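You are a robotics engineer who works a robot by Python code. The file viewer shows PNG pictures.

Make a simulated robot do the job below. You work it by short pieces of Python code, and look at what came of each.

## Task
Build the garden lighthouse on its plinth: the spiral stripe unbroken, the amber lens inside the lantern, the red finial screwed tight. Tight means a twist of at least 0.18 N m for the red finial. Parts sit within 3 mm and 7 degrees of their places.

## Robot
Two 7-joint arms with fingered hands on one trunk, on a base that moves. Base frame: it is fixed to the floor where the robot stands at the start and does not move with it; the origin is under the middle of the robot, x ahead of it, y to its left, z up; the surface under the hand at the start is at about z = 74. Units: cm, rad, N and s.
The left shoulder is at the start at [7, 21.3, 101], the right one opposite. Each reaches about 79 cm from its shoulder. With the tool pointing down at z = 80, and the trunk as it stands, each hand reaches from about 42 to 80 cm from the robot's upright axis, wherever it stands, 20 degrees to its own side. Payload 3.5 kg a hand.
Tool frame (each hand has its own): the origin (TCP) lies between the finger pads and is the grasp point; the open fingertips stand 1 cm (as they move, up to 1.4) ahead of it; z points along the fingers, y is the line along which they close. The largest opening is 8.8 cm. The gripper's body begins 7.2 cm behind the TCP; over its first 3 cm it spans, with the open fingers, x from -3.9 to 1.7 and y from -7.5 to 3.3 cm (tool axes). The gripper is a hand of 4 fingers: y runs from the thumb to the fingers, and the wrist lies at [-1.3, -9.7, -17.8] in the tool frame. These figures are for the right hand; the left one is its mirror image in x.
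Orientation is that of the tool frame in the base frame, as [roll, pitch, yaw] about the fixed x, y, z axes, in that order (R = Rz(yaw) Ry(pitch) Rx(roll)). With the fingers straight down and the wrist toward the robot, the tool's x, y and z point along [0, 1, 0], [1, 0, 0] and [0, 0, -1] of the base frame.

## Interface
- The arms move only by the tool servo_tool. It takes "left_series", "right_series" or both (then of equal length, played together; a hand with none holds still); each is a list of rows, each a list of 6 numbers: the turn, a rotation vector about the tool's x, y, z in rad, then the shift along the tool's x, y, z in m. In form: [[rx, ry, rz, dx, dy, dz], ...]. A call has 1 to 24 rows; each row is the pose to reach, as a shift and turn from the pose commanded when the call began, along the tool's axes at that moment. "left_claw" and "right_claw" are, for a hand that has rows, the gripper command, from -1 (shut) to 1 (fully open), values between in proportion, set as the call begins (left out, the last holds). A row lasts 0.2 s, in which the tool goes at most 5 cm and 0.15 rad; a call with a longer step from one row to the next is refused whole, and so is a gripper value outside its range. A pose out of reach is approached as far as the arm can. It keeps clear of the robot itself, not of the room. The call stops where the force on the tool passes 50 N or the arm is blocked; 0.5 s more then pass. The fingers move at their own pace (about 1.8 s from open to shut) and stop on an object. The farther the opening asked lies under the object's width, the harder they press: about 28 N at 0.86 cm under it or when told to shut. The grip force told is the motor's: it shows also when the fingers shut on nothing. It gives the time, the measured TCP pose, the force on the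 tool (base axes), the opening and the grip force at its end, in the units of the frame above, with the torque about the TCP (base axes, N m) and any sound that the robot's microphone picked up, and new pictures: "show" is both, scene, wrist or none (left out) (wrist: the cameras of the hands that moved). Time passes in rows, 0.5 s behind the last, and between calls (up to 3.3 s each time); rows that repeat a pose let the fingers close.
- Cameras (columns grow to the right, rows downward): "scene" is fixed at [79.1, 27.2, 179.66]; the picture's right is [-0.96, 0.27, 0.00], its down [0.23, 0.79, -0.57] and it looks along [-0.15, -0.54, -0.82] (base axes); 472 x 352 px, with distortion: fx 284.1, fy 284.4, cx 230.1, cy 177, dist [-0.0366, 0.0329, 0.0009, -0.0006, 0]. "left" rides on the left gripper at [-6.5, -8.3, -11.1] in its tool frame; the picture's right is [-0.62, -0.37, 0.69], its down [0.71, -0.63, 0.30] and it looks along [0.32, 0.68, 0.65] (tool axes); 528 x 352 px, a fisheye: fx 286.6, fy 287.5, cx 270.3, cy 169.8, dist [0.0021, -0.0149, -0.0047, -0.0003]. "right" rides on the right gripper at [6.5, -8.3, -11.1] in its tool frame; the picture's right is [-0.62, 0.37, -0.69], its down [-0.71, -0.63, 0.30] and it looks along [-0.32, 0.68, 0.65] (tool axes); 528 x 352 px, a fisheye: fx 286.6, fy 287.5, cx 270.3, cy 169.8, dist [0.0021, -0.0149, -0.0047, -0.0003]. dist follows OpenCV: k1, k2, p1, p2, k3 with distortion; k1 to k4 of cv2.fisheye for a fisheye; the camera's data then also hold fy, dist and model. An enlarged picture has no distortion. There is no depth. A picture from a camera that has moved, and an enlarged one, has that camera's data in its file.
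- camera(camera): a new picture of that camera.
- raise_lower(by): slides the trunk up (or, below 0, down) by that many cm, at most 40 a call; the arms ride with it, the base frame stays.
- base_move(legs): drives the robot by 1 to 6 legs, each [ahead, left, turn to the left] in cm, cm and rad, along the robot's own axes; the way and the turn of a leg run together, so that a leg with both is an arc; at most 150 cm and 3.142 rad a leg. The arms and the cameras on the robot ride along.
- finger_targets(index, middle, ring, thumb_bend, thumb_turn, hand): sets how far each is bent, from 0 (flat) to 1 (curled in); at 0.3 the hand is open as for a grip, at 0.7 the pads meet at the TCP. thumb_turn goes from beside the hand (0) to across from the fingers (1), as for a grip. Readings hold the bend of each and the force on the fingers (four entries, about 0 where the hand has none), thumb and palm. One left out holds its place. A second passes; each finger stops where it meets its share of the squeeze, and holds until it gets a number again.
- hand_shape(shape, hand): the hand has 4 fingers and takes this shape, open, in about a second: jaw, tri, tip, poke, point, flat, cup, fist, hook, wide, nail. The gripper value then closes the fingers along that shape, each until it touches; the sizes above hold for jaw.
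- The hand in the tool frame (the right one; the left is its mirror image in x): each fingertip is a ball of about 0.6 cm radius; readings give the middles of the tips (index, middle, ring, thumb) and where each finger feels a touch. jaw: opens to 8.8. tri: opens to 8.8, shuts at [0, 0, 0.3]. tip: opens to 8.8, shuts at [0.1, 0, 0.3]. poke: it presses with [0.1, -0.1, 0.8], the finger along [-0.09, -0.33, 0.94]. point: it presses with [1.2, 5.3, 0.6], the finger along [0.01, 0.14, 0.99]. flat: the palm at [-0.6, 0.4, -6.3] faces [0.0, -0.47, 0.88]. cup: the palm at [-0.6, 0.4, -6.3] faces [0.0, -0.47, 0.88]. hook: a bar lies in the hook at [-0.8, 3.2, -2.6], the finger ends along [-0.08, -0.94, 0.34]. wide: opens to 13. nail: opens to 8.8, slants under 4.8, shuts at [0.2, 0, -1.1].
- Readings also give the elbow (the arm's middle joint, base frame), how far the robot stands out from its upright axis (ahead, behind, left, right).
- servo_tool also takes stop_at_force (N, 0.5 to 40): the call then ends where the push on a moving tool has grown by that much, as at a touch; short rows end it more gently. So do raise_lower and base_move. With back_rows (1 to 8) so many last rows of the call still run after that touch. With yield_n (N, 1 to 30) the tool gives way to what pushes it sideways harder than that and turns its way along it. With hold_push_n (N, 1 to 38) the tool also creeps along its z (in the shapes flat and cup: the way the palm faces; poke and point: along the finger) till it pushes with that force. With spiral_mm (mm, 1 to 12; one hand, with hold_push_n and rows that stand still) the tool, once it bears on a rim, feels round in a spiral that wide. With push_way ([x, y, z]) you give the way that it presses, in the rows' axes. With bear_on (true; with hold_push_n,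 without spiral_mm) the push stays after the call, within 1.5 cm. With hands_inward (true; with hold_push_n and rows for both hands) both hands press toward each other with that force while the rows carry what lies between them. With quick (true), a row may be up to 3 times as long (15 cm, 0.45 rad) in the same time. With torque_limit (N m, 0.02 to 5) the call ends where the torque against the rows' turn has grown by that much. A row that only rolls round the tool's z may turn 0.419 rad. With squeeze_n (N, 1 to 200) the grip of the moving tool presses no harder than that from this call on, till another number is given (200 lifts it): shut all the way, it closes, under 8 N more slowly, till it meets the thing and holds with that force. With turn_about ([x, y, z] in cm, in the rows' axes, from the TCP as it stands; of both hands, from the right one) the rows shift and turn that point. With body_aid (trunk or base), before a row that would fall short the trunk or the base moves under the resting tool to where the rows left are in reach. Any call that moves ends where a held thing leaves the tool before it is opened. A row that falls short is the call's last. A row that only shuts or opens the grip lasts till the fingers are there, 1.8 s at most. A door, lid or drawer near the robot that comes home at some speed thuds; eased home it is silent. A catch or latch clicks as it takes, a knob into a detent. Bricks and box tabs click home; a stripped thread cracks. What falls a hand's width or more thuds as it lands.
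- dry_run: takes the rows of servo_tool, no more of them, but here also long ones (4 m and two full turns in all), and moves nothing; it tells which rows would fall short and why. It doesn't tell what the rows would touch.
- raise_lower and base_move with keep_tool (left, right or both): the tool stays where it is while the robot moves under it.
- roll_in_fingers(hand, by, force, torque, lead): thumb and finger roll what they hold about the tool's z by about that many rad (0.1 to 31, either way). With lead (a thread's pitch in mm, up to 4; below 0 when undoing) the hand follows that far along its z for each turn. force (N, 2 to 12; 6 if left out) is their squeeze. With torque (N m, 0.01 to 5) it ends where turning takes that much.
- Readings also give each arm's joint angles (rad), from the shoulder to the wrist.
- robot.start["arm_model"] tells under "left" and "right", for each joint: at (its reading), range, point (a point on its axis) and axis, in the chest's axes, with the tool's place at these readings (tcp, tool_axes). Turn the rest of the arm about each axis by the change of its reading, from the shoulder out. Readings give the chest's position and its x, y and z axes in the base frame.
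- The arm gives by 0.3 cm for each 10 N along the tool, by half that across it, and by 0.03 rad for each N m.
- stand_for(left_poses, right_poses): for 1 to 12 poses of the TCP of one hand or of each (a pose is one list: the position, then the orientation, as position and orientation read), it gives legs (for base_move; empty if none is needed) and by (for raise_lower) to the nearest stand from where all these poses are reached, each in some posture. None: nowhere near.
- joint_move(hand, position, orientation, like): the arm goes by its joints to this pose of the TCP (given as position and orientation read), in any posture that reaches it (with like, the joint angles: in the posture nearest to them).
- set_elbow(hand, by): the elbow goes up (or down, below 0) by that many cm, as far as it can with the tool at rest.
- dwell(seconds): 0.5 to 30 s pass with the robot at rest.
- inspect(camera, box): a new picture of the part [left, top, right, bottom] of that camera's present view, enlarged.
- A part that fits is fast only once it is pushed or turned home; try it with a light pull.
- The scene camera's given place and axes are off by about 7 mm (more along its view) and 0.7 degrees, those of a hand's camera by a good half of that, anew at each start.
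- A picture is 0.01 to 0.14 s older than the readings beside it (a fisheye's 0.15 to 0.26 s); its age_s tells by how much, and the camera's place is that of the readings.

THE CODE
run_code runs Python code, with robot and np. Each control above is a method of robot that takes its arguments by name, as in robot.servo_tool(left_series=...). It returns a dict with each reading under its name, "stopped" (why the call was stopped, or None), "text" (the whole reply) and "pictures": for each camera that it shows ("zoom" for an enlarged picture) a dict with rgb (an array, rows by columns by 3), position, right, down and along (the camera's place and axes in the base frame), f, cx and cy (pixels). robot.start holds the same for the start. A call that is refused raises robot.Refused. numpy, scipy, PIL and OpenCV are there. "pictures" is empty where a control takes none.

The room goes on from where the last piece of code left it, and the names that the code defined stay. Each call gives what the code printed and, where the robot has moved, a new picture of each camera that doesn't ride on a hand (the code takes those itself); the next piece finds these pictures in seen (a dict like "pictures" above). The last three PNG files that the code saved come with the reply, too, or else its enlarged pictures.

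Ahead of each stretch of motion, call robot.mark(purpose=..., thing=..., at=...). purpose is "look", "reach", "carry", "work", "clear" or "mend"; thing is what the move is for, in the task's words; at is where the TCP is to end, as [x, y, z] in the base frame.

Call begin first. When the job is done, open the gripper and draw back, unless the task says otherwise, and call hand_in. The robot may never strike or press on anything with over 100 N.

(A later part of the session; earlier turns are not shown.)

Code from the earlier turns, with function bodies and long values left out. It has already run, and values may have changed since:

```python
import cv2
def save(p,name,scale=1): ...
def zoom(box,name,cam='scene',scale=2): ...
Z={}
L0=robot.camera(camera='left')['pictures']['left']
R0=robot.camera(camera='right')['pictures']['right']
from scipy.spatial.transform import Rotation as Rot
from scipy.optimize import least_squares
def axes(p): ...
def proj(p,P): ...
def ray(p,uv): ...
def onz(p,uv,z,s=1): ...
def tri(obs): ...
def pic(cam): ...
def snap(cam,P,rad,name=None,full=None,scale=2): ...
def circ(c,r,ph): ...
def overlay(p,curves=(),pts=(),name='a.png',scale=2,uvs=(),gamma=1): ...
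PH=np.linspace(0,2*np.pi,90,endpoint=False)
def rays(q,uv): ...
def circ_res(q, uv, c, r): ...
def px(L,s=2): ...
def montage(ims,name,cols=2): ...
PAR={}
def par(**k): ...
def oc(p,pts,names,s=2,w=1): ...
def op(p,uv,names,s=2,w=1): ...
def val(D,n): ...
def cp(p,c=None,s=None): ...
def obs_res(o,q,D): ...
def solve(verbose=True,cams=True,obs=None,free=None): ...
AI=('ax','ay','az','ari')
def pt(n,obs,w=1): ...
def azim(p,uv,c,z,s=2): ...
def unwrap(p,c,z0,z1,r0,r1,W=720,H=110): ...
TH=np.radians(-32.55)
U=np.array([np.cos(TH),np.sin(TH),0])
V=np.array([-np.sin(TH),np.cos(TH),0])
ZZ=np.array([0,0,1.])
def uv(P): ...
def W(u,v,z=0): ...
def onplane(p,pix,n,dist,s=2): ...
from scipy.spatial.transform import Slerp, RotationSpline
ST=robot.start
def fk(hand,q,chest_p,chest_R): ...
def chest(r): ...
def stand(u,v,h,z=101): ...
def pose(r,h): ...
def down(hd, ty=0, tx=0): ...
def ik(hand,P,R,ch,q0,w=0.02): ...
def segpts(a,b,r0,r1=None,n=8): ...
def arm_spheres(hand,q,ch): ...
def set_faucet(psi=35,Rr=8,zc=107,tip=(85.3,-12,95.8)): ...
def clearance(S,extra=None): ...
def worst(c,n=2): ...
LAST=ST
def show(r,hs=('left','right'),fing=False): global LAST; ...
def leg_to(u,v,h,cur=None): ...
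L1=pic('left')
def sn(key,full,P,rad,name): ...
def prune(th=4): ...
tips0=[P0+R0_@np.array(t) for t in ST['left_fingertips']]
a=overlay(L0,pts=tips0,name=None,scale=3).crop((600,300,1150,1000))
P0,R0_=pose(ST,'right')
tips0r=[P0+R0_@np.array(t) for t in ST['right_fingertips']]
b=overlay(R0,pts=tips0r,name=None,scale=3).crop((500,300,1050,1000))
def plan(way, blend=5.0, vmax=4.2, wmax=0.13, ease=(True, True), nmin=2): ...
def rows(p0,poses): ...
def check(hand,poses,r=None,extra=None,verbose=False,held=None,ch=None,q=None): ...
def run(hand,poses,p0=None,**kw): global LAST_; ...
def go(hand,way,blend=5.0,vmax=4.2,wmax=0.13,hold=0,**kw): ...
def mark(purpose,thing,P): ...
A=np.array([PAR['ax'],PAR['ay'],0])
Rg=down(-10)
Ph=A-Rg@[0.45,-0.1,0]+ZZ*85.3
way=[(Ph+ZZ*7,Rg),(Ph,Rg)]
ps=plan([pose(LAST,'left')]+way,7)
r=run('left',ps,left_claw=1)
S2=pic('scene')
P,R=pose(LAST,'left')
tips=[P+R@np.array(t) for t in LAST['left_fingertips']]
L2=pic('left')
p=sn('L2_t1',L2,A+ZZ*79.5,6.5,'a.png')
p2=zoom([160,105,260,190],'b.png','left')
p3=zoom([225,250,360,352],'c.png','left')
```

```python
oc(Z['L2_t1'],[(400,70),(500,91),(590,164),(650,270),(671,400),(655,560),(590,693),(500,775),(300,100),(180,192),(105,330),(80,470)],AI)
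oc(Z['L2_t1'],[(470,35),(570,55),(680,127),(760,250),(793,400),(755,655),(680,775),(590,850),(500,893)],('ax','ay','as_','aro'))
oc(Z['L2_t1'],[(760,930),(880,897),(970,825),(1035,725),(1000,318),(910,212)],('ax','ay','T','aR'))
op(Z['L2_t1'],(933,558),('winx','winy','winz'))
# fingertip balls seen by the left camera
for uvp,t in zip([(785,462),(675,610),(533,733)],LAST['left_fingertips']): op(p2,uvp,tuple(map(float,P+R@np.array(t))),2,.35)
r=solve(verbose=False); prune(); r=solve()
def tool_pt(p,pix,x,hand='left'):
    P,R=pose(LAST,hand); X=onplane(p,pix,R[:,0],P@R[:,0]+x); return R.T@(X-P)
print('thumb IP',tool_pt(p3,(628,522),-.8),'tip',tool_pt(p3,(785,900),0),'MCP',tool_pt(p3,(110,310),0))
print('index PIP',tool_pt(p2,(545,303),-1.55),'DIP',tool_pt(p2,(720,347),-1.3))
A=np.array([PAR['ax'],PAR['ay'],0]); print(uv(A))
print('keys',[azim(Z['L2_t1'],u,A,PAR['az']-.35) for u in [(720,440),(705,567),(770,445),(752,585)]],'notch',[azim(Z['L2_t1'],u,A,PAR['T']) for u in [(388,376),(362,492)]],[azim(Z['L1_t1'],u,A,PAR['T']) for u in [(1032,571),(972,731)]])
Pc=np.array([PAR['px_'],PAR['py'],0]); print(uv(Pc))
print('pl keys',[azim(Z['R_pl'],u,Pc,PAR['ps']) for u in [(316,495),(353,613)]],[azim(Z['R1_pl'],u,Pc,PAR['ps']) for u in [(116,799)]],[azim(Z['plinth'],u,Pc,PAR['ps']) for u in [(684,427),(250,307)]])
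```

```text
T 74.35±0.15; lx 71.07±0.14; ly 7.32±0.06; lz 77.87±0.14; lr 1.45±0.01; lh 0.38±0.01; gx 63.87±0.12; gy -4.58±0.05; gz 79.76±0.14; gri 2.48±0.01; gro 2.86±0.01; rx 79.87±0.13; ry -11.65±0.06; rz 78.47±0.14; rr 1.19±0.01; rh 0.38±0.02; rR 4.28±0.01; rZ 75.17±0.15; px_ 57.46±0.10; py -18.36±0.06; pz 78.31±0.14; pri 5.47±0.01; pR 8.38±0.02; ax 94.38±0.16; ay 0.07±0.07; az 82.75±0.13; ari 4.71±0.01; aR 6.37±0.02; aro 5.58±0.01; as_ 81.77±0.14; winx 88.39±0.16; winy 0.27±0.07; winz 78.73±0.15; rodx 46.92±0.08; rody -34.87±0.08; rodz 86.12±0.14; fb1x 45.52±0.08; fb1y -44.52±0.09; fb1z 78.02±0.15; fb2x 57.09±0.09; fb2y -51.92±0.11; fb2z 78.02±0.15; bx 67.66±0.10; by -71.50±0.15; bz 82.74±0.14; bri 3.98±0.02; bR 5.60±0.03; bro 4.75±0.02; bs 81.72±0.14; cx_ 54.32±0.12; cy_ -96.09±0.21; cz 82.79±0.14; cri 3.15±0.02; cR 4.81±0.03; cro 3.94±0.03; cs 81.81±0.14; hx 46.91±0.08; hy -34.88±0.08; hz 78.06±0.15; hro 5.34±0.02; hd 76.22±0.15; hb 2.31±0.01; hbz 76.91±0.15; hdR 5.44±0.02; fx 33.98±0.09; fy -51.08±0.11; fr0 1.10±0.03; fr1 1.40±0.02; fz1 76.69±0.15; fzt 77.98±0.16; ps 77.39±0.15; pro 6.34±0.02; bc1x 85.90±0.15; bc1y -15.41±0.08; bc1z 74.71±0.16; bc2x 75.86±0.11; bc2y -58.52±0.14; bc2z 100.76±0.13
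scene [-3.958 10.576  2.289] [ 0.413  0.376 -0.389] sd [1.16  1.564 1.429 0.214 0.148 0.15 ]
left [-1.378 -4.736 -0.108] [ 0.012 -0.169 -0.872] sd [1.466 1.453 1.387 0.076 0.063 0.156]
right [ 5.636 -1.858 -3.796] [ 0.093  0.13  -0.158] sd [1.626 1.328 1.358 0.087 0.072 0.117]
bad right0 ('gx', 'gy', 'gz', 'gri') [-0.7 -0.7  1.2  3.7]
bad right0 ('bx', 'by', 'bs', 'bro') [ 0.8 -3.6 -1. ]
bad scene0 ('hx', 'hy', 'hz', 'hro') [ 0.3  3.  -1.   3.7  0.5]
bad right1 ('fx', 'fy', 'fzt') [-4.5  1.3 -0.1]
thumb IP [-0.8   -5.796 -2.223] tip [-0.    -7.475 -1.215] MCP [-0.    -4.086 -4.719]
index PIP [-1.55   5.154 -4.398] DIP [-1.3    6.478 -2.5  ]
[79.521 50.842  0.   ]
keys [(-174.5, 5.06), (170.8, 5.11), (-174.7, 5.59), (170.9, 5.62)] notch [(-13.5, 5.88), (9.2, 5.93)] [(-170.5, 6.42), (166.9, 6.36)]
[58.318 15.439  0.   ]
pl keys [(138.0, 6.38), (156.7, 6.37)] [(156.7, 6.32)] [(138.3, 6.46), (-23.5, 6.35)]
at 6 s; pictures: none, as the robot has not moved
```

```python
def tool_pt0(p,pix,x,hand,rd):
    P,R=pose(rd,hand); X=onplane(p,pix,R[:,0],P@R[:,0]+x); return R.T@(X-P)
print('jaw thumb IP',tool_pt0(Z['R_gal'],(270,349),.8,'right',ST),tool_pt0(L0,(620,571),-.8,'left',ST),'tip',tool_pt0(Z['R_gal'],(150,520),0,'right',ST),tool_pt0(L0,(650,612),0,'left',ST),'MCP',tool_pt0(Z['R_gal'],(650,250),0,'right',ST))
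print('jaw index PIP',tool_pt0(L0,(466,298),-1.55,'left',ST),'DIP',tool_pt0(L0,(506,311),-1.3,'left',ST))
for x in (-.6,-.8,-1.0): print(x,tool_pt(p3,(628,522),x),tool_pt0(L0,(620,571),x,'left',ST))
```

```text
jaw thumb IP [ 0.8   -4.713 -1.711] [-0.8   -4.853 -1.663] tip [ 0.    -5.536  0.063] [-0.    -5.531 -0.022] MCP [-0.    -3.59  -4.082]
jaw index PIP [-1.55   3.007 -3.507] DIP [-1.3    3.903 -1.416]
-0.6 [-0.6   -5.697 -1.917] [-0.6   -4.719 -1.334]
-0.8 [-0.8   -5.796 -2.223] [-0.8   -4.853 -1.663]
-1.0 [-1.    -5.894 -2.529] [-1.    -4.986 -1.992]
at 6 s; pictures: none, as the robot has not moved
```

```python
P0,R0_=pose(ST,'right')
for n,a,b in [('PIP',(Z['gal'],(649,544)),(R0,(608,283))),('DIP',(Z['gal'],(613,583)),(R0,(568,297))),('tip',(Z['gal'],(578,592)),(R0,(558,318))),('thIP',(Z['gal'],(890,497)),(Z['R_gal'],(270,349))),('thtip',(Z['gal'],(882,500)),(Z['R_gal'],(150,520)))]:
    X,e=tri([(cp(a[0]),a[1],2),(cp(b[0]),b[1],2)]); print(n,R0_.T@(X-P0),e)
for n,pix,x in [('mid PIP',(577,505),-.2),('mid DIP',(560,550),-.3),('idx MCP',(702,460),1.3),('mid MCP',(657,402),-.9)]: print(n,tool_pt0(Z['gal'],pix,x,'right',ST))
R1=pic('right'); R1['st']='right1'
p4=zoom([260,110,370,200],'a.png','right')
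Pr,Rr=pose(LAST,'right'); p5=snap('scene',Pr+Rr@[0,0,-4],9,None,S2); overlay(p5,pts=[Pr+Rr@np.array(t) for t in LAST['right_fingertips']],name='b.png'); p5['st']='scene0'
```

```text
PIP [ 1.488  3.338 -3.239] [0.04, 0.04]
DIP [ 1.342  4.095 -1.271] [0.01, 0.01]
tip [0.598 4.71  0.097] [0.0, 0.0]
thIP [ 0.926 -4.749 -1.772] [0.08, 0.08]
thtip [-0.145 -5.465  0.353] [0.02, 0.02]
mid PIP [-0.2    4.96  -3.563]
mid DIP [-0.3    5.098 -1.047]
idx MCP [ 1.3    2.287 -6.948]
mid MCP [-0.9    2.755 -6.947]
at 6 s; pictures: a.png, b.png
```

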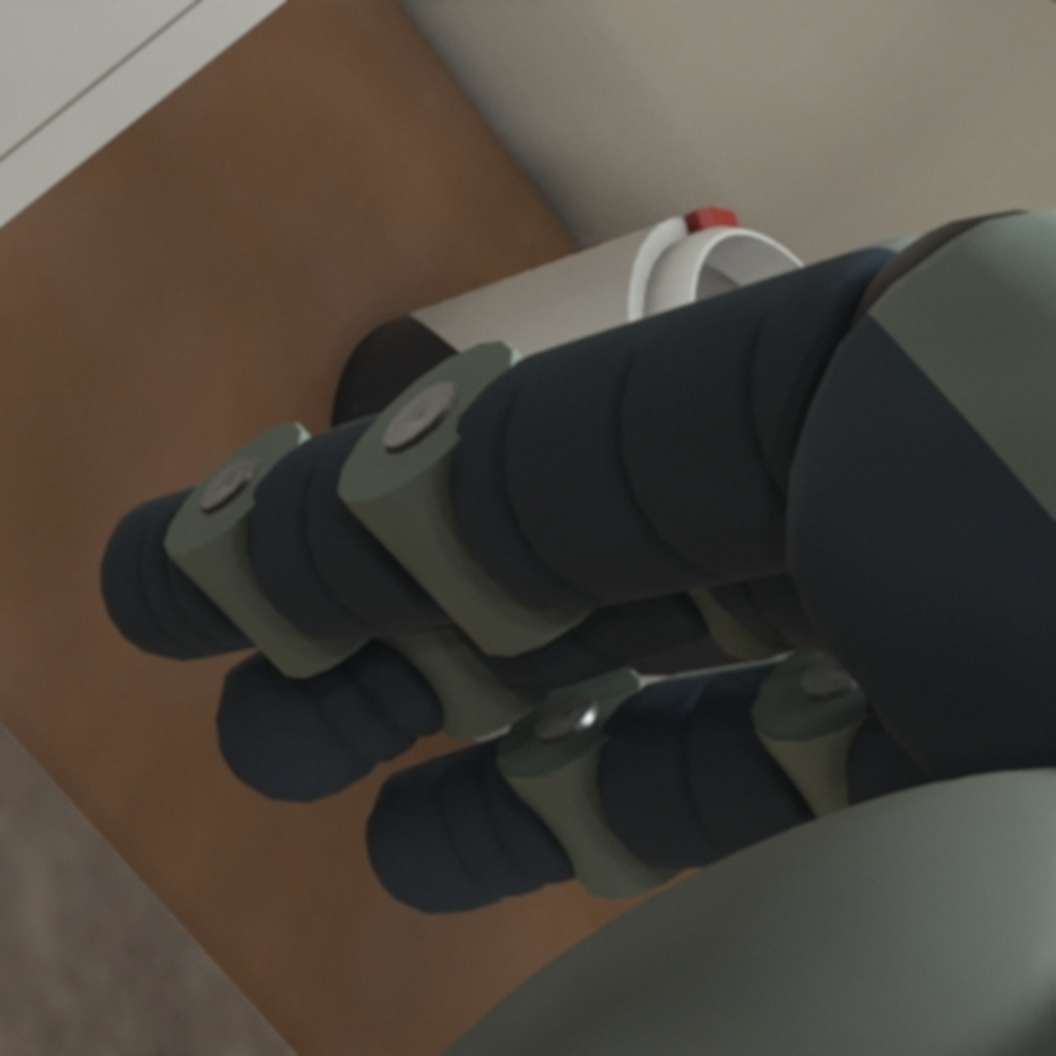

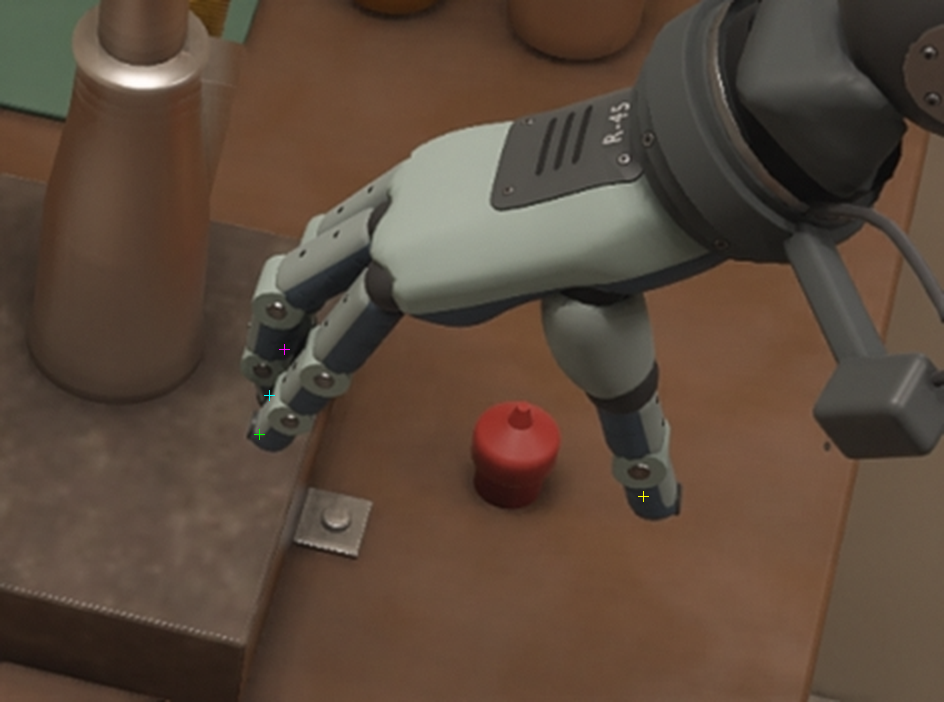

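```python
Rg=down(-10)
Pg=A-Rg@[0.45,0.15,0]+ZZ*80.4
P,R=pose(LAST,'left')
mark('reach','bottom tower section',Pg)
r=go('left',[(np.array([Pg[0],Pg[1],83.2]),Rg),(Pg,Rg)],blend=1,vmax=1.0,stop_at_force=6)
if not r['stopped']:
    r=robot.servo_tool(left_series=[[0,0,0,0,0,0]]*2,left_claw=-1); show(r,('left',),True); print(r['text'])
```

```text
t 8.7 stopped: None base [12.315 12.025] 0.5 chest z 101.03 {}
  left uv [79.361 50.526 80.63 ] hd -9.9 z [-0.001  0.    -1.   ] F [-0.3, 0.5, -0.4] M [0.0, -0.01, -0.04] w 12.96 grip 0.0 q [2.047, 0.429, -0.063, 0.97, -0.258, -0.482, -0.447] elb [ 43.994  45.604 110.86 ]
   tips [[-0.56, 6.98, -1.27], [0.9, 7.08, -1.13], [2.32, 7.15, -1.42], [-0.07, -7.13, -1.28]] bend [0.13, 0.15, 0.12, 0.0, 1.0] ff [0.0, 0.1, 0.0, 0.1, 0.0, 0.0] {}
t 10.4 stopped: None base [12.315 12.025] 0.5 chest z 100.99 {}
  left uv [79.315 50.449 80.8  ] hd -10.0 z [-0.002  0.001 -1.   ] F [0.2, 0.3, 3.3] M [0.15, 0.19, 0.01] w 11.19 grip 28.2 q [2.049, 0.429, -0.063, 0.967, -0.258, -0.489, -0.445] elb [ 44.414  45.54  110.7  ]
   tips [[-0.54, 5.93, -0.51], [0.94, 6.11, -0.28], [2.39, 5.82, -0.39], [-0.04, -5.77, -0.31]] bend [0.24, 0.23, 0.24, 0.0, 1.0] ff [10.5, 7.3, 4.3, 0.0, 21.6, 0.0] {'left_touch': [[-0.54, 5.58, -0.53], [0.97, 5.67, -0.23], [2.3, 5.51, -0.49], [-0.04, -5.45, -0.61]]}
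clock: 10.4
left_position: [94.0, -0.15, 80.8]
left_orientation: [-3.139, -0.001, 0.828]
left_contact_force: [0.2, 0.3, 3.3]
left_mean force: [0.16, -0.16, 0.96]
left_moment: [0.15, 0.19, 0.01]
left_gripper_width: 11.19
left_finger_force: 28.2
left_shape: wide
left_bend: [0.24, 0.23, 0.24, 0.0, 1.0]
left_finger forces: [10.5, 7.3, 4.3, 0.0, 21.6, 0.0]
left_fingertips: [[-0.54, 5.93, -0.51], [0.94, 6.11, -0.28], [2.39, 5.82, -0.39], [-0.04, -5.77, -0.31]]
left_touch: [[-0.54, 5.58, -0.53], [0.97, 5.67, -0.23], [2.3, 5.51, -0.49], [-0.04, -5.45, -0.61]]
left_joint angles: [2.049, 0.429, -0.063, 0.967, -0.258, -0.489, -0.445]
left_elbow: [61.94, 14.49, 110.7]
right_position: [44.15, -36.3, 95.8]
right_orientation: [-3.14, -0.001, 1.009]
right_contact_force: [1.0, 1.0, 0.1]
right_mean force: [0.03, -0.06, 0.11]
right_moment: [-0.03, 0.0, 0.04]
right_gripper_width: 8.75
right_finger_force: 0.0
right_shape: jaw
right_bend: [0.3, 0.3, 0.3, 0.3, 0.97]
right_finger forces: [0.1, 0.1, 0.1, 0.0, 0.0, 0.0]
right_fingertips: [[0.53, 4.96, 0.23], [-0.96, 5.01, 0.37], [-2.3, 4.97, 0.0], [-0.06, -5.0, 0.06]]
right_joint angles: [2.967, 0.513, 0.552, 2.251, 0.747, -0.18, -0.096]
right_elbow: [10.14, -33.07, 126.89]
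left joints allow a turn about the tool's z of: [0.524, -1.571]
trunk travel left (down, up): [-57.3, 26.7]
robot x, y, heading: [16.85, 3.51, -0.56]
stands out: [74.8, 26.5, 46.1, 41.8]
chest position: [16.87, 3.02, 100.99]
chest axes: [[0.8463, -0.5327, -0.0026], [0.5327, 0.8463, -0.0001], [0.0023, -0.0013, 1.0]]
at 10 s; pictures: scene
```

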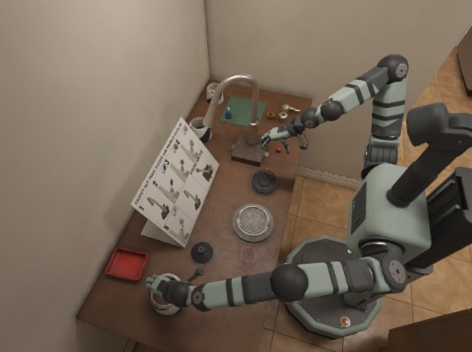

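```python
P,R=pose(LAST,'left')
Pc=np.array([PAR['px_'],PAR['py'],0])
mark('carry','bottom tower section',Pc+ZZ*83.6)
r=go('left',[(P+ZZ*2.0,R)],vmax=0.9,hold=3)
print(r.get('left_mean force'))
L3=pic('left'); L3['st']='left3'
P,R=pose(LAST,'left')
p=sn('L3_t1',L3,A+ZZ*81,7.5,None)
overlay(p,[circ(A+ZZ*(PAR['as_']+2),PAR['aro'],PH),circ(A+ZZ*(PAR['T']+2),PAR['aR'],PH)],name='a.png');
```

```text
t 12.2 stopped: None base [12.315 12.025] 0.5 chest z 101.03 {}
  left uv [79.294 50.483 82.66 ] hd -9.9 z [-0.002  0.    -1.   ] F [0.2, 0.2, -1.8] M [0.0, -0.02, 0.02] w 10.93 grip 28.3 q [2.096, 0.424, -0.075, 0.988, -0.253, -0.51, -0.442] elb [ 43.546  45.543 112.06 ]
   tips [[-0.54, 5.88, -0.41], [0.94, 6.11, -0.28], [2.29, 5.96, -0.52], [0.07, -5.68, -0.32]] bend [0.24, 0.23, 0.23, 0.0, 1.0] ff [12.4, 9.2, 5.6, 0.0, 25.9, 0.0] {'left_touch': [[-0.51, 5.57, -0.56], [0.87, 5.81, -0.32], [2.24, 5.56, -0.32], [0.02, -5.33, -0.56]]}
[0.2, 0.16, -1.85]
at 12 s; pictures: scene, a.png
```

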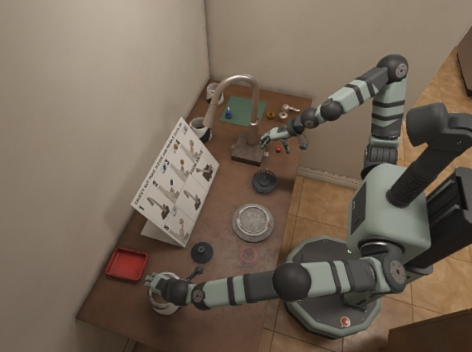

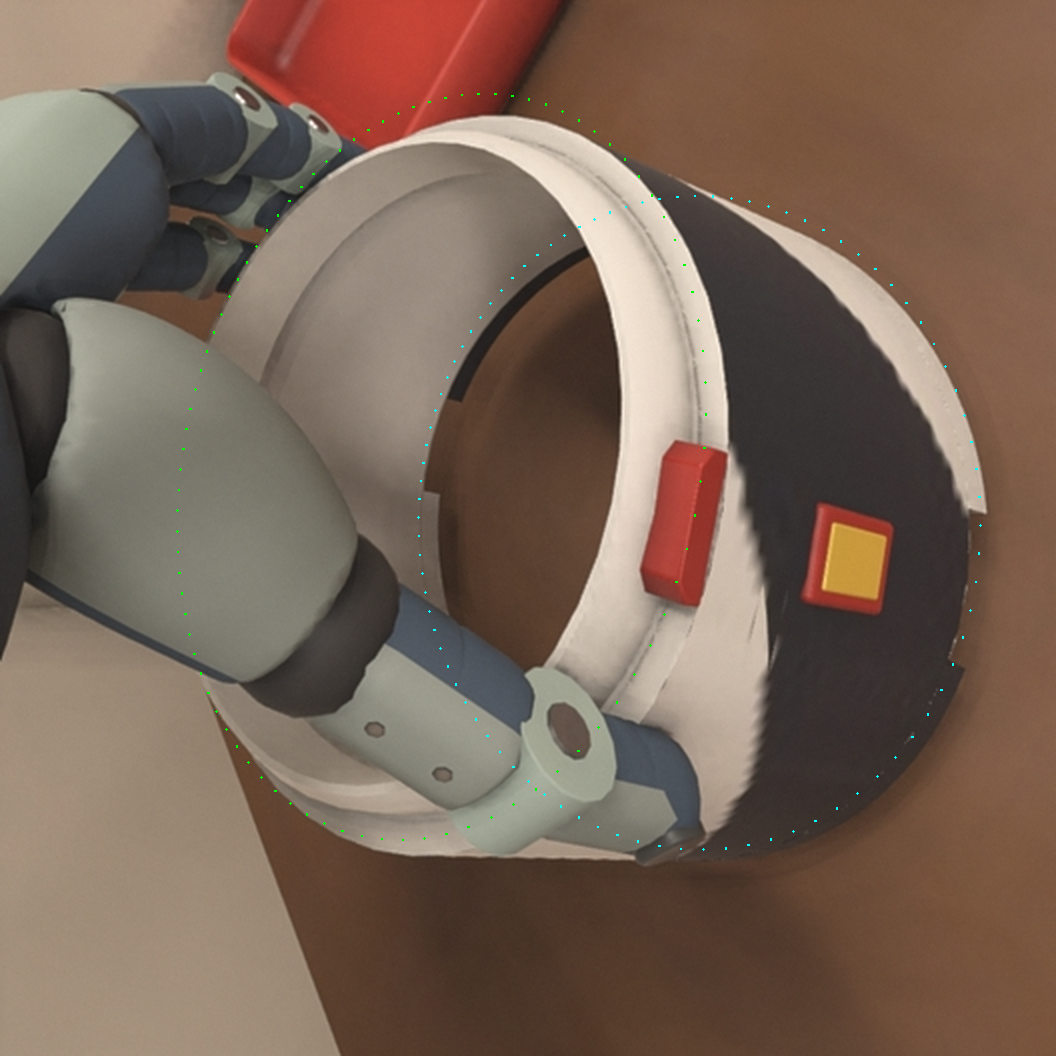

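```python
def to_frame(q,P,R):
    z=dict(q); z['position']=R.T@(q['position']-P); M=axes(q)@R; z['right'],z['down'],z['along']=M; return z
def fitpose(obs,P0,R0,prior=(1,1,1,.1,.1,.3),verbose=True):
    # obs: ('c',pic,pts,(z,r)) or ('p',pic,pt,xyz) in the part's frame, pixel points at scale 2
    Q=[(t,cp(p),px(u if t=='c' else [u]),a) for t,p,u,a in obs]; prior=np.array(prior,float)
    def un(x): return P0+x[:3],Rot.from_rotvec(x[3:]).as_matrix()@R0
    def f(x,split=False):
        P,R=un(x); out=[]
        for t,q,u,a in Q:
            z=to_frame(q,P,R)
            out.append(circ_res(z,u,(0,0,a[0]),a[1])/.025 if t=='c' else np.cross(rays(z,u)[0],np.array(a)-z['position'])/.04)
        return out if split else np.concatenate(out+[x/prior])
    r=least_squares(f,np.zeros(6),loss='soft_l1',f_scale=2); P,R=un(r.x)
    sd=np.sqrt(np.diag(np.linalg.inv(r.jac.T@r.jac)))
    if verbose: print('fit',uv(P),'axis',uv(R[:,2]),'az %.1f'%np.degrees(np.arctan2(R[:,0]@V,R[:,0]@U)),'sd',sd,'rms',[round(float(np.sqrt((e**2).mean())),1) for e in f(r.x,True)])
    return P,R
def Rz(a): return Rot.from_euler('z',TH+np.radians(a)).as_matrix()
def cyl(r,a,z): return (r*np.cos(np.radians(a)),r*np.sin(np.radians(a)),z)
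def rel(tool,part): return tool[1].T@(part[0]-tool[0]),tool[1].T@part[1]
def tool_for(part,grip): R=part[1]@grip[1].T; return part[0]-R@grip[0],R
def part_at(tool,grip): return tool[0]+tool[1]@grip[0],tool[1]@grip[1]
def pc(part,z,r,ph=PH): return part[0]+circ((0,0,z),r,ph)@part[1].T
D=PAR; H=D['as_']-D['T']; HT=D['az']-D['T']
az1=178.2+32.55; part1=(A+ZZ*D['T'],Rz(az1))
win1=part1[1].T@(np.array([D['winx'],D['winy'],D['winz']])-part1[0]); print(H,HT,win1)
p=Z['L3_t1']
obs=[('c',p,[(440,142),(520,165),(580,228),(615,330),(620,450),(600,570),(560,655),(340,168),(270,240),(225,315)],(HT,D['ari'])),
('c',p,[(500,115),(590,140),(660,205),(710,310),(728,420),(680,650),(645,715),(300,812),(380,850)],(H,D['aro'])),
('c',p,[(760,848),(860,797),(930,730),(975,450),(940,360),(880,287)],(0,D['aR'])),
('p',p,(854,561),win1),('p',p,(987,513),cyl(D['aR'],11.3,0)),('p',p,(964,668),cyl(D['aR'],-11.3,0)),
('p',p,(463,402),cyl(5.9,180-11.3,0)),('p',p,(440,493),cyl(5.9,180+11.3,0))]
h1=fitpose(obs,part1[0]+ZZ*2,part1[1])
G1=rel(pose(LAST,'left'),h1); print(G1[0])
overlay(p,[pc(h1,H,D['aro']),pc(h1,0,D['aR']),pc(h1,HT,D['ari'])],name='a.png');
```

```text
7.424441527410082 8.403428197443517 [ 5.997 -0.009  4.377]
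fit [79.479 51.043 75.902] axis [-0.014 -0.007  1.   ] az -150.5 sd [0.016 0.015 0.023 0.003 0.002 0.003] rms [1.7, 0.9, 1.9, 0.3, 0.8, 0.6, 0.6, 0.5]
[0.584 0.097 6.758]
at 12 s; pictures: a.png
```

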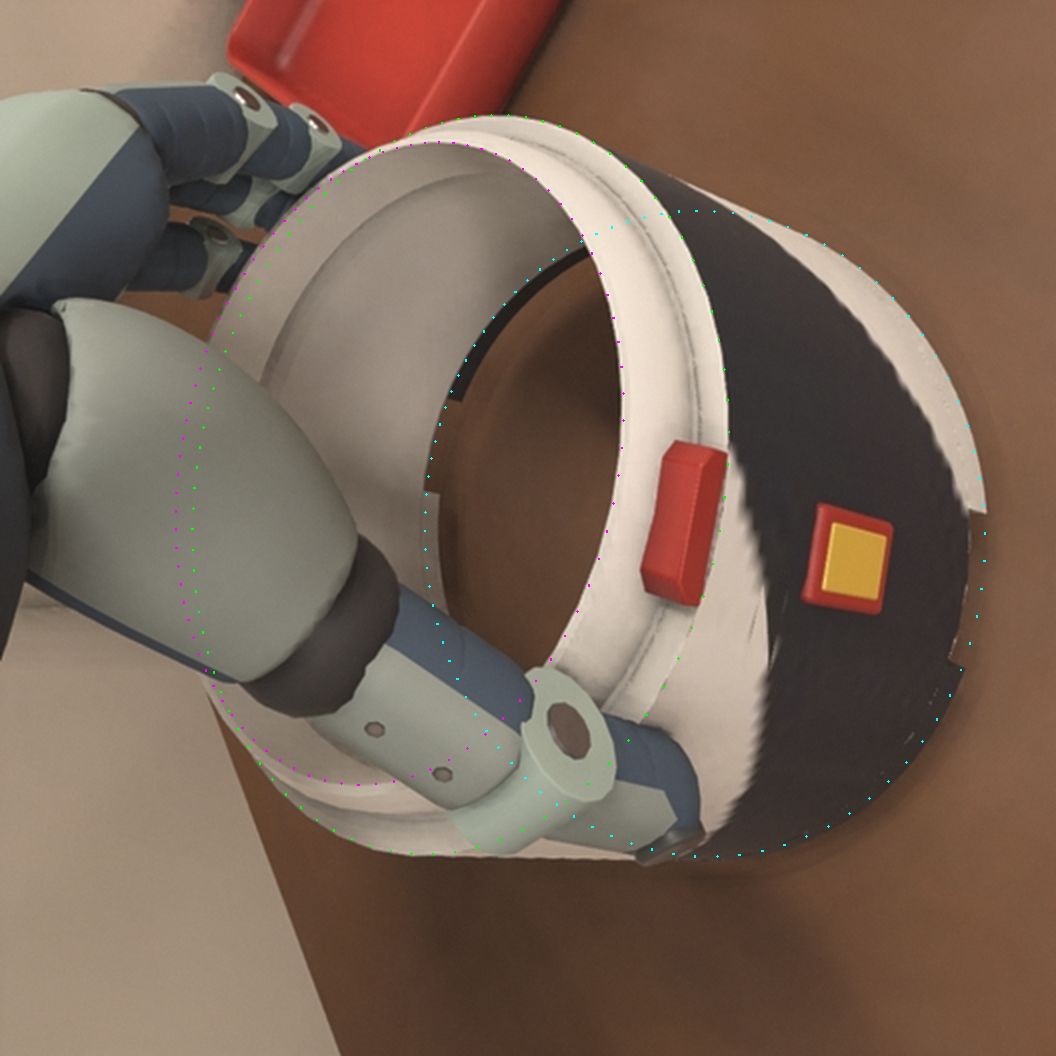

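```python
def shift(pa,pb):
    a=cv2.cvtColor(np.asarray(pa['rgb']).astype(np.uint8),cv2.COLOR_RGB2GRAY).astype(np.float32); b=cv2.cvtColor(np.asarray(pb['rgb']).astype(np.uint8),cv2.COLOR_RGB2GRAY).astype(np.float32)
    return cv2.phaseCorrelate(a[200:330,300:470],b[200:330,300:470])
p=snap('left',A+ZZ*81,7.5,None,L3); s=shift(Z['L3_t1'],p); print(s)
AZP=147.4+32.55
if np.hypot(*s[0])<1.5:
    tgt=tool_for((Pc+ZZ*(PAR['pz']+1.0),Rz(AZP)),G1); P,R=pose(LAST,'left')
    up=83.0-h1[0][2]
    way=[(P+ZZ*up,R),(np.array([*tgt[0][:2],P[2]+up]),tgt[1]),tgt]
    ps=plan([(P,R)]+way,[4,3],vmax=3.6); ps+=[ps[-1]]
    for x in ps: print(uv(part_at(x,G1)[0]),end=' ')
    check('left',ps,held=[((0,0,4),6.5)])
    r=run('left',ps)
    L4=pic('left'); L4['st']='left4'; S4=pic('scene'); S4['st']='scene0'
    h=part_at(pose(LAST,'left'),G1); pl=(Pc+ZZ*PAR['ps'],Rz(AZP))
    p=sn('L4',L4,Pc+ZZ*81,8,None); overlay(p,[pc(h,H,D['aro']),pc(h,0,D['aR']),pc(pl,0,D['pro'])],name='a.png')
    p=sn('S4',S4,Pc+ZZ*81,9,None); overlay(p,[pc(h,H,D['aro']),pc(h,0,D['aR']),pc(pl,0,D['pro'])],name='b.png')
    R4=pic('right'); R4['st']='right1'
    p=sn('R4',R4,Pc+ZZ*80,9,None); overlay(p,[pc(h,H,D['aro']),pc(h,0,D['aR']),pc(pl,0,D['pro'])],name='c.png')
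```

```text
((-0.0028773724450701366, 0.5284761109659257), 0.9955600276209199)
[79.479 51.043 77.023] [79.476 51.038 79.266] [78.82  49.934 82.252] [77.178 47.17  82.999] [75.459 44.276 82.999] [73.739 41.381 82.999] [72.019 38.485 82.998] [70.298 35.589 82.998] [68.577 32.692 82.997] [66.855 29.795 82.997] [65.133 26.897 82.996] [63.41  23.999 82.996] [61.686 21.101 82.995] [59.962 18.202 82.995] [58.617 15.942 82.073] [58.32  15.443 80.274] [58.318 15.439 79.312] [58.318 15.439 79.312] ik err 0.00 q end [ 2.708 -0.097  0.276  2.099 -0.216 -0.013 -0.342] [(-1.3, 'table', 'held'), (7.0, 'board', 'held'), (18.7, 'back', 'fing'), (28.8, 'faucet', 'fing'), (77.5, 'rwall', 'held')]
t 16.9 stopped: None base [12.315 12.025] 0.5 chest z 100.96 {}
  left uv [58.086 15.069 86.09 ] hd -39.6 z [-0.019  0.004 -1.   ] F [0.1, 0.4, -1.9] M [0.0, 0.02, -0.01] w 10.81 grip 27.9 q [2.719, -0.106, 0.265, 2.103, -0.232, -0.014, -0.339] elb [ 33.746  29.133 126.7  ]
   tips [[-0.51, 5.81, -0.44], [0.88, 5.99, -0.22], [2.31, 5.76, -0.38], [0.11, -5.81, -0.35]] bend [0.25, 0.23, 0.24, 0.0, 1.0] ff [10.6, 7.8, 8.1, 0.0, 24.7, 0.0] {'left_touch': [[-0.52, 5.47, -0.46], [0.9, 5.66, -0.2], [2.09, 5.46, -0.42], [0.13, -5.39, -0.55]]}
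at 17 s; pictures: scene, a.png, b.png, c.png
```

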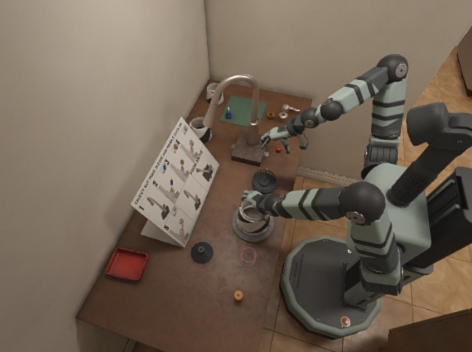

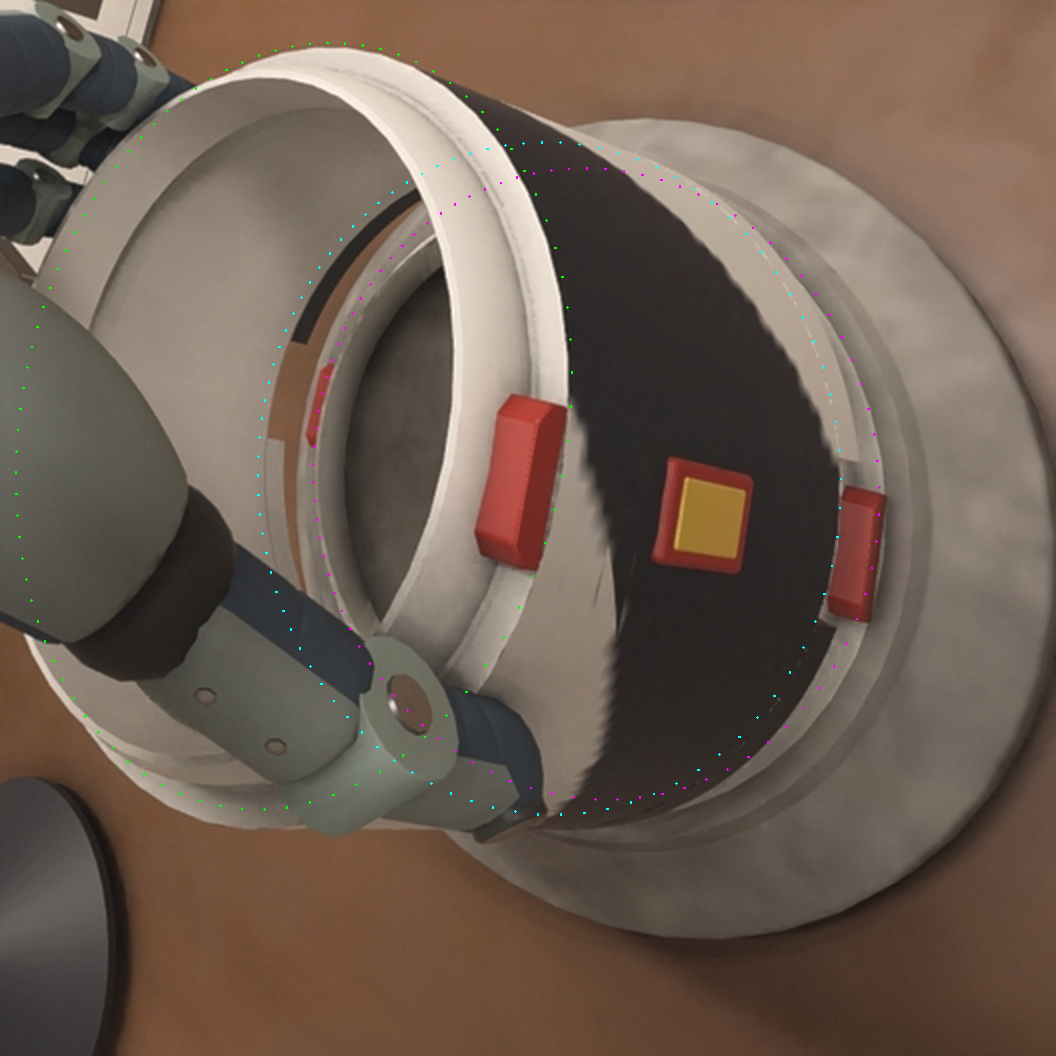

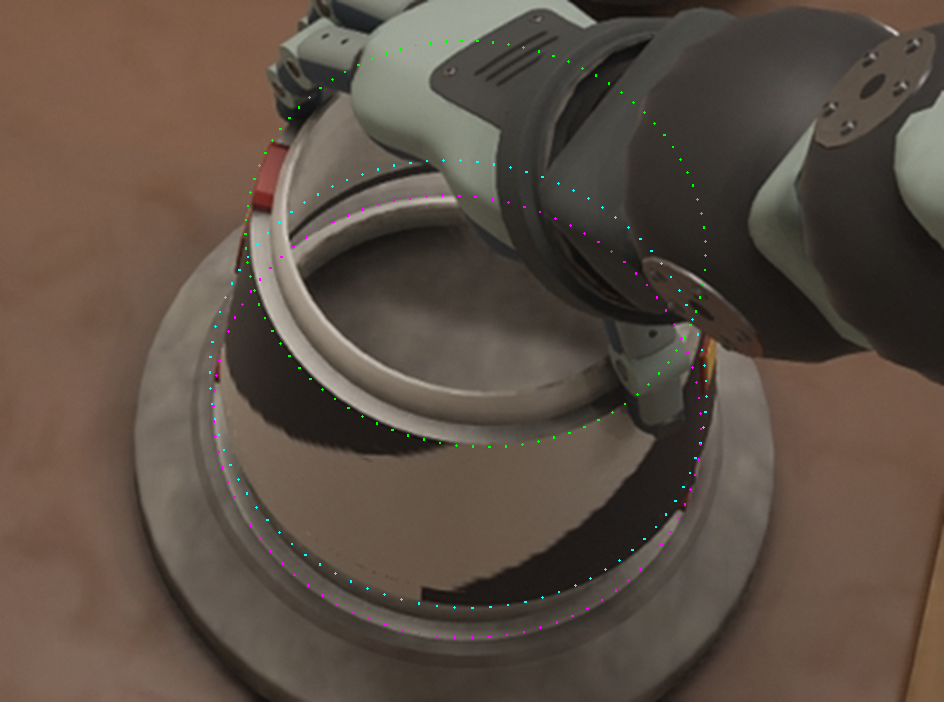

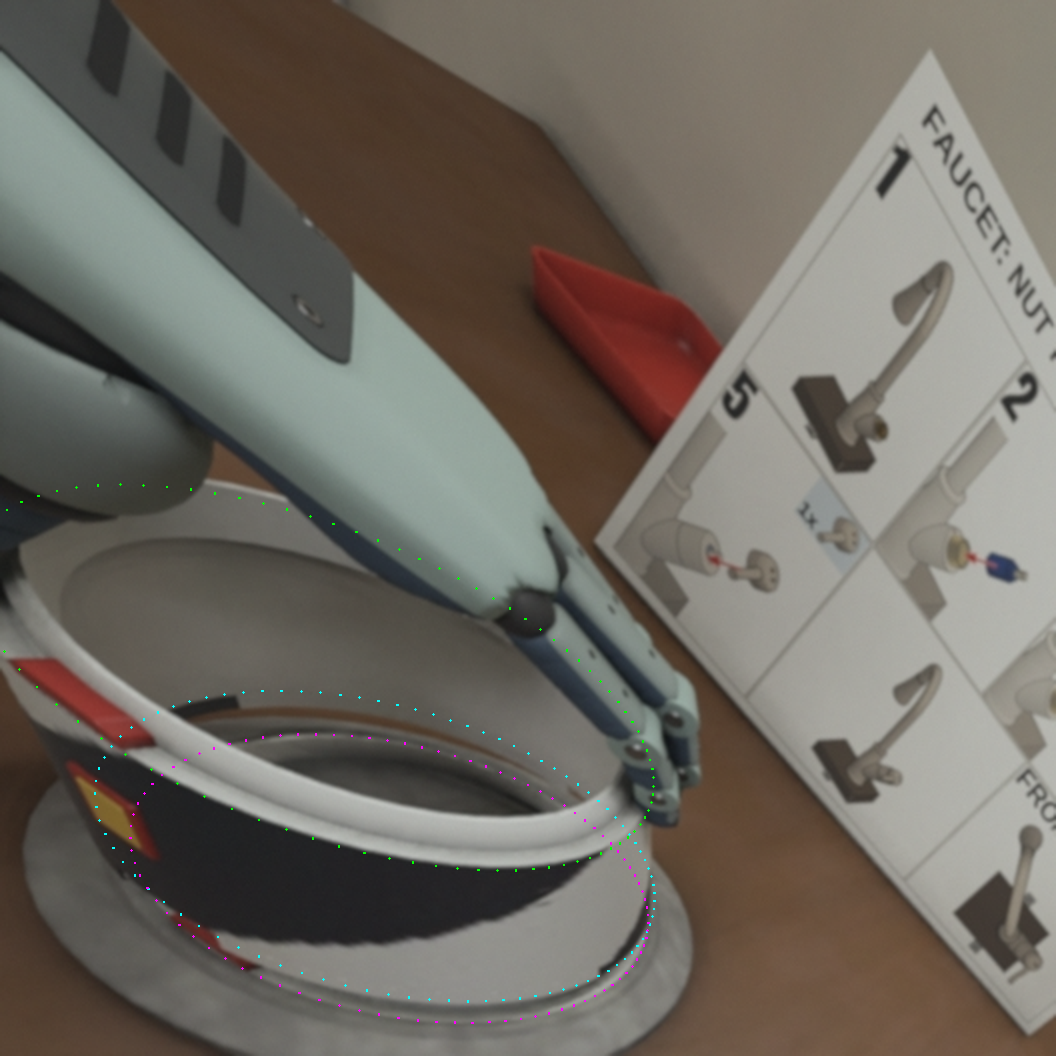

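```python
p=Z['L4']
obs=[('c',p,[(280,77),(360,108),(420,187),(450,290),(454,400),(430,520),(390,618),(190,96),(110,165),(50,265)],(HT,D['ari'])),
('c',p,[(335,47),(420,70),(490,135),(545,240),(569,370),(520,605),(485,680),(150,795),(240,826)],(H,D['aro'])),
('c',p,[(600,823),(700,787),(790,700),(845,385),(805,285),(740,210)],(0,D['aR'])),
('p',p,(711,518),win1),('p',p,(858,461),cyl(D['aR'],11.3,0)),('p',p,(835,628),cyl(D['aR'],-11.3,0)),
('p',p,(307,344),cyl(5.9,180-11.3,0)),('p',p,(285,441),cyl(5.9,180+11.3,0))]
h1=fitpose(obs,h[0],h[1])
obs+=[('c',Z['S4'],[(421,601),(480,606),(560,594),(640,551),(300,540)],(0,D['aR'])),('c',Z['S4'],[(250,240),(290,350),(380,424),(480,446),(580,430)],(H,D['aro'])),
('c',Z['R4'],[(200,785),(350,845),(490,866),(580,852)],(H,D['aro']))]
h1b=fitpose(obs,h[0],h[1])
obsP=[('c',p,[(860,365),(884,480),(845,670),(790,750),(700,808),(790,255)],(0,D['pro'])),('c',p,[(346,470),(365,365),(420,282),(360,580)],(0,D['pri'])),
('p',p,(886,495),cyl(D['pro']+.03,9.3,0)),('p',p,(869,622),cyl(D['pro']+.03,-9.3,0))]
pl1=fitpose(obsP,pl[0],pl[1],prior=(1,1,.1,.001,.001,.1))
print(uv(pl[0]))
overlay(p,[pc(h1,H,D['aro']),pc(h1,0,D['aR']),pc(pl1,0,D['pro'])],name='a.png');
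```

```text
fit [58.077 15.496 79.394] axis [0.031 0.016 0.999] az 179.9 sd [0.017 0.015 0.023 0.002 0.002 0.003] rms [1.1, 1.1, 1.8, 0.0, 0.5, 0.7, 0.7, 1.0]
fit [58.062 15.477 79.479] axis [0.03  0.012 0.999] az 179.8 sd [0.014 0.014 0.022 0.002 0.002 0.004] rms [2.5, 1.7, 1.4, 0.4, 0.7, 0.8, 0.9, 1.2, 2.7, 2.9, 3.3]
fit [58.142 15.643 77.414] axis [ 0. -0.  1.] az 179.5 sd [0.026 0.023 0.04  0.001 0.001 0.006] rms [2.9, 1.4, 1.1, 0.9]
[58.318 15.439 77.387]
at 17 s; pictures: a.png
```

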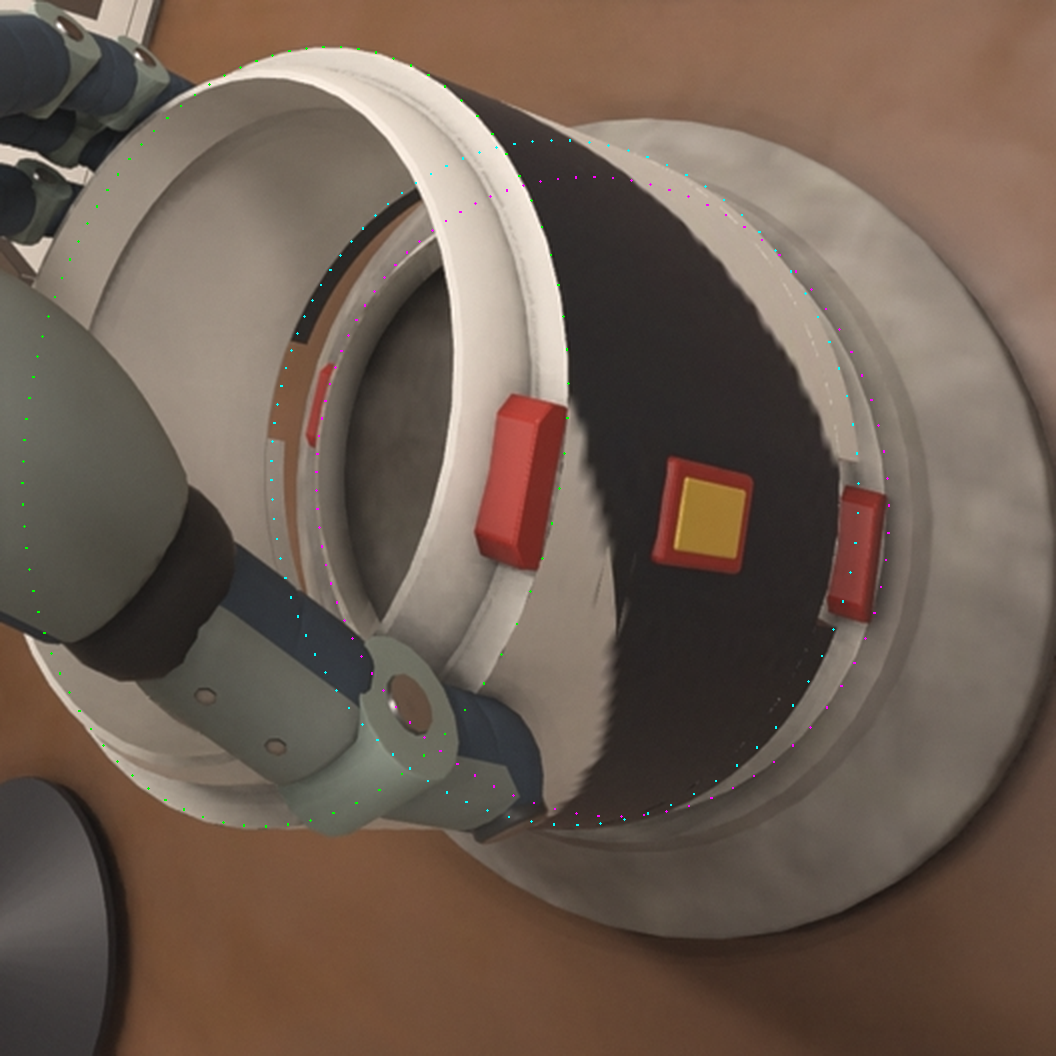

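```python
G1=rel(pose(LAST,'left'),h1)
seat=W(58.2,15.57,PAR['ps'])
t_a=tool_for((seat+ZZ*1.2,Rz(179.8)),G1); t_b=tool_for((seat-ZZ*0.45,Rz(179.8)),G1)
mark('carry','bottom tower section',t_b[0]+ZZ*.45)
r=go('left',[t_a,t_b],blend=.3,vmax=.35,wmax=.02,hold=2,stop_at_force=7)
h=part_at(pose(LAST,'left'),G1); print('ring bottom',uv(h[0]),r.get('left_mean force'))
L5=pic('left'); L5['st']='left5'; S5=pic('scene'); S5['st']='scene0'
p=sn('L5',L5,Pc+ZZ*80,8,'a.png'); p=sn('S5',S5,Pc+ZZ*80,9,'b.png')
```

```text
t 19.7 stopped: None base [12.315 12.025] 0.5 chest z 100.97 {}
  left uv [57.952 14.889 83.9  ] hd -39.5 z [ 0.015  0.015 -1.   ] F [0.8, 0.9, 2.1] M [-0.06, 0.02, -0.01] w 10.83 grip 28.5 q [2.67, -0.136, 0.267, 2.133, -0.218, 0.096, -0.356] elb [ 35.025  28.561 125.66 ]
   tips [[-0.51, 5.81, -0.44], [0.97, 6.04, -0.28], [2.31, 5.76, -0.38], [0.08, -5.84, -0.39]] bend [0.25, 0.24, 0.25, 0.0, 1.0] ff [9.8, 7.6, 8.1, 0.1, 25.1, 0.0] {'left_touch': [[-0.49, 5.57, -0.54], [0.94, 5.69, -0.2], [2.27, 5.38, -0.38], [0.1, -5.41, -0.6]]}
ring bottom [58.17  15.389 77.213] [0.23, -0.21, 0.93]
at 20 s; pictures: scene, a.png, b.png
```

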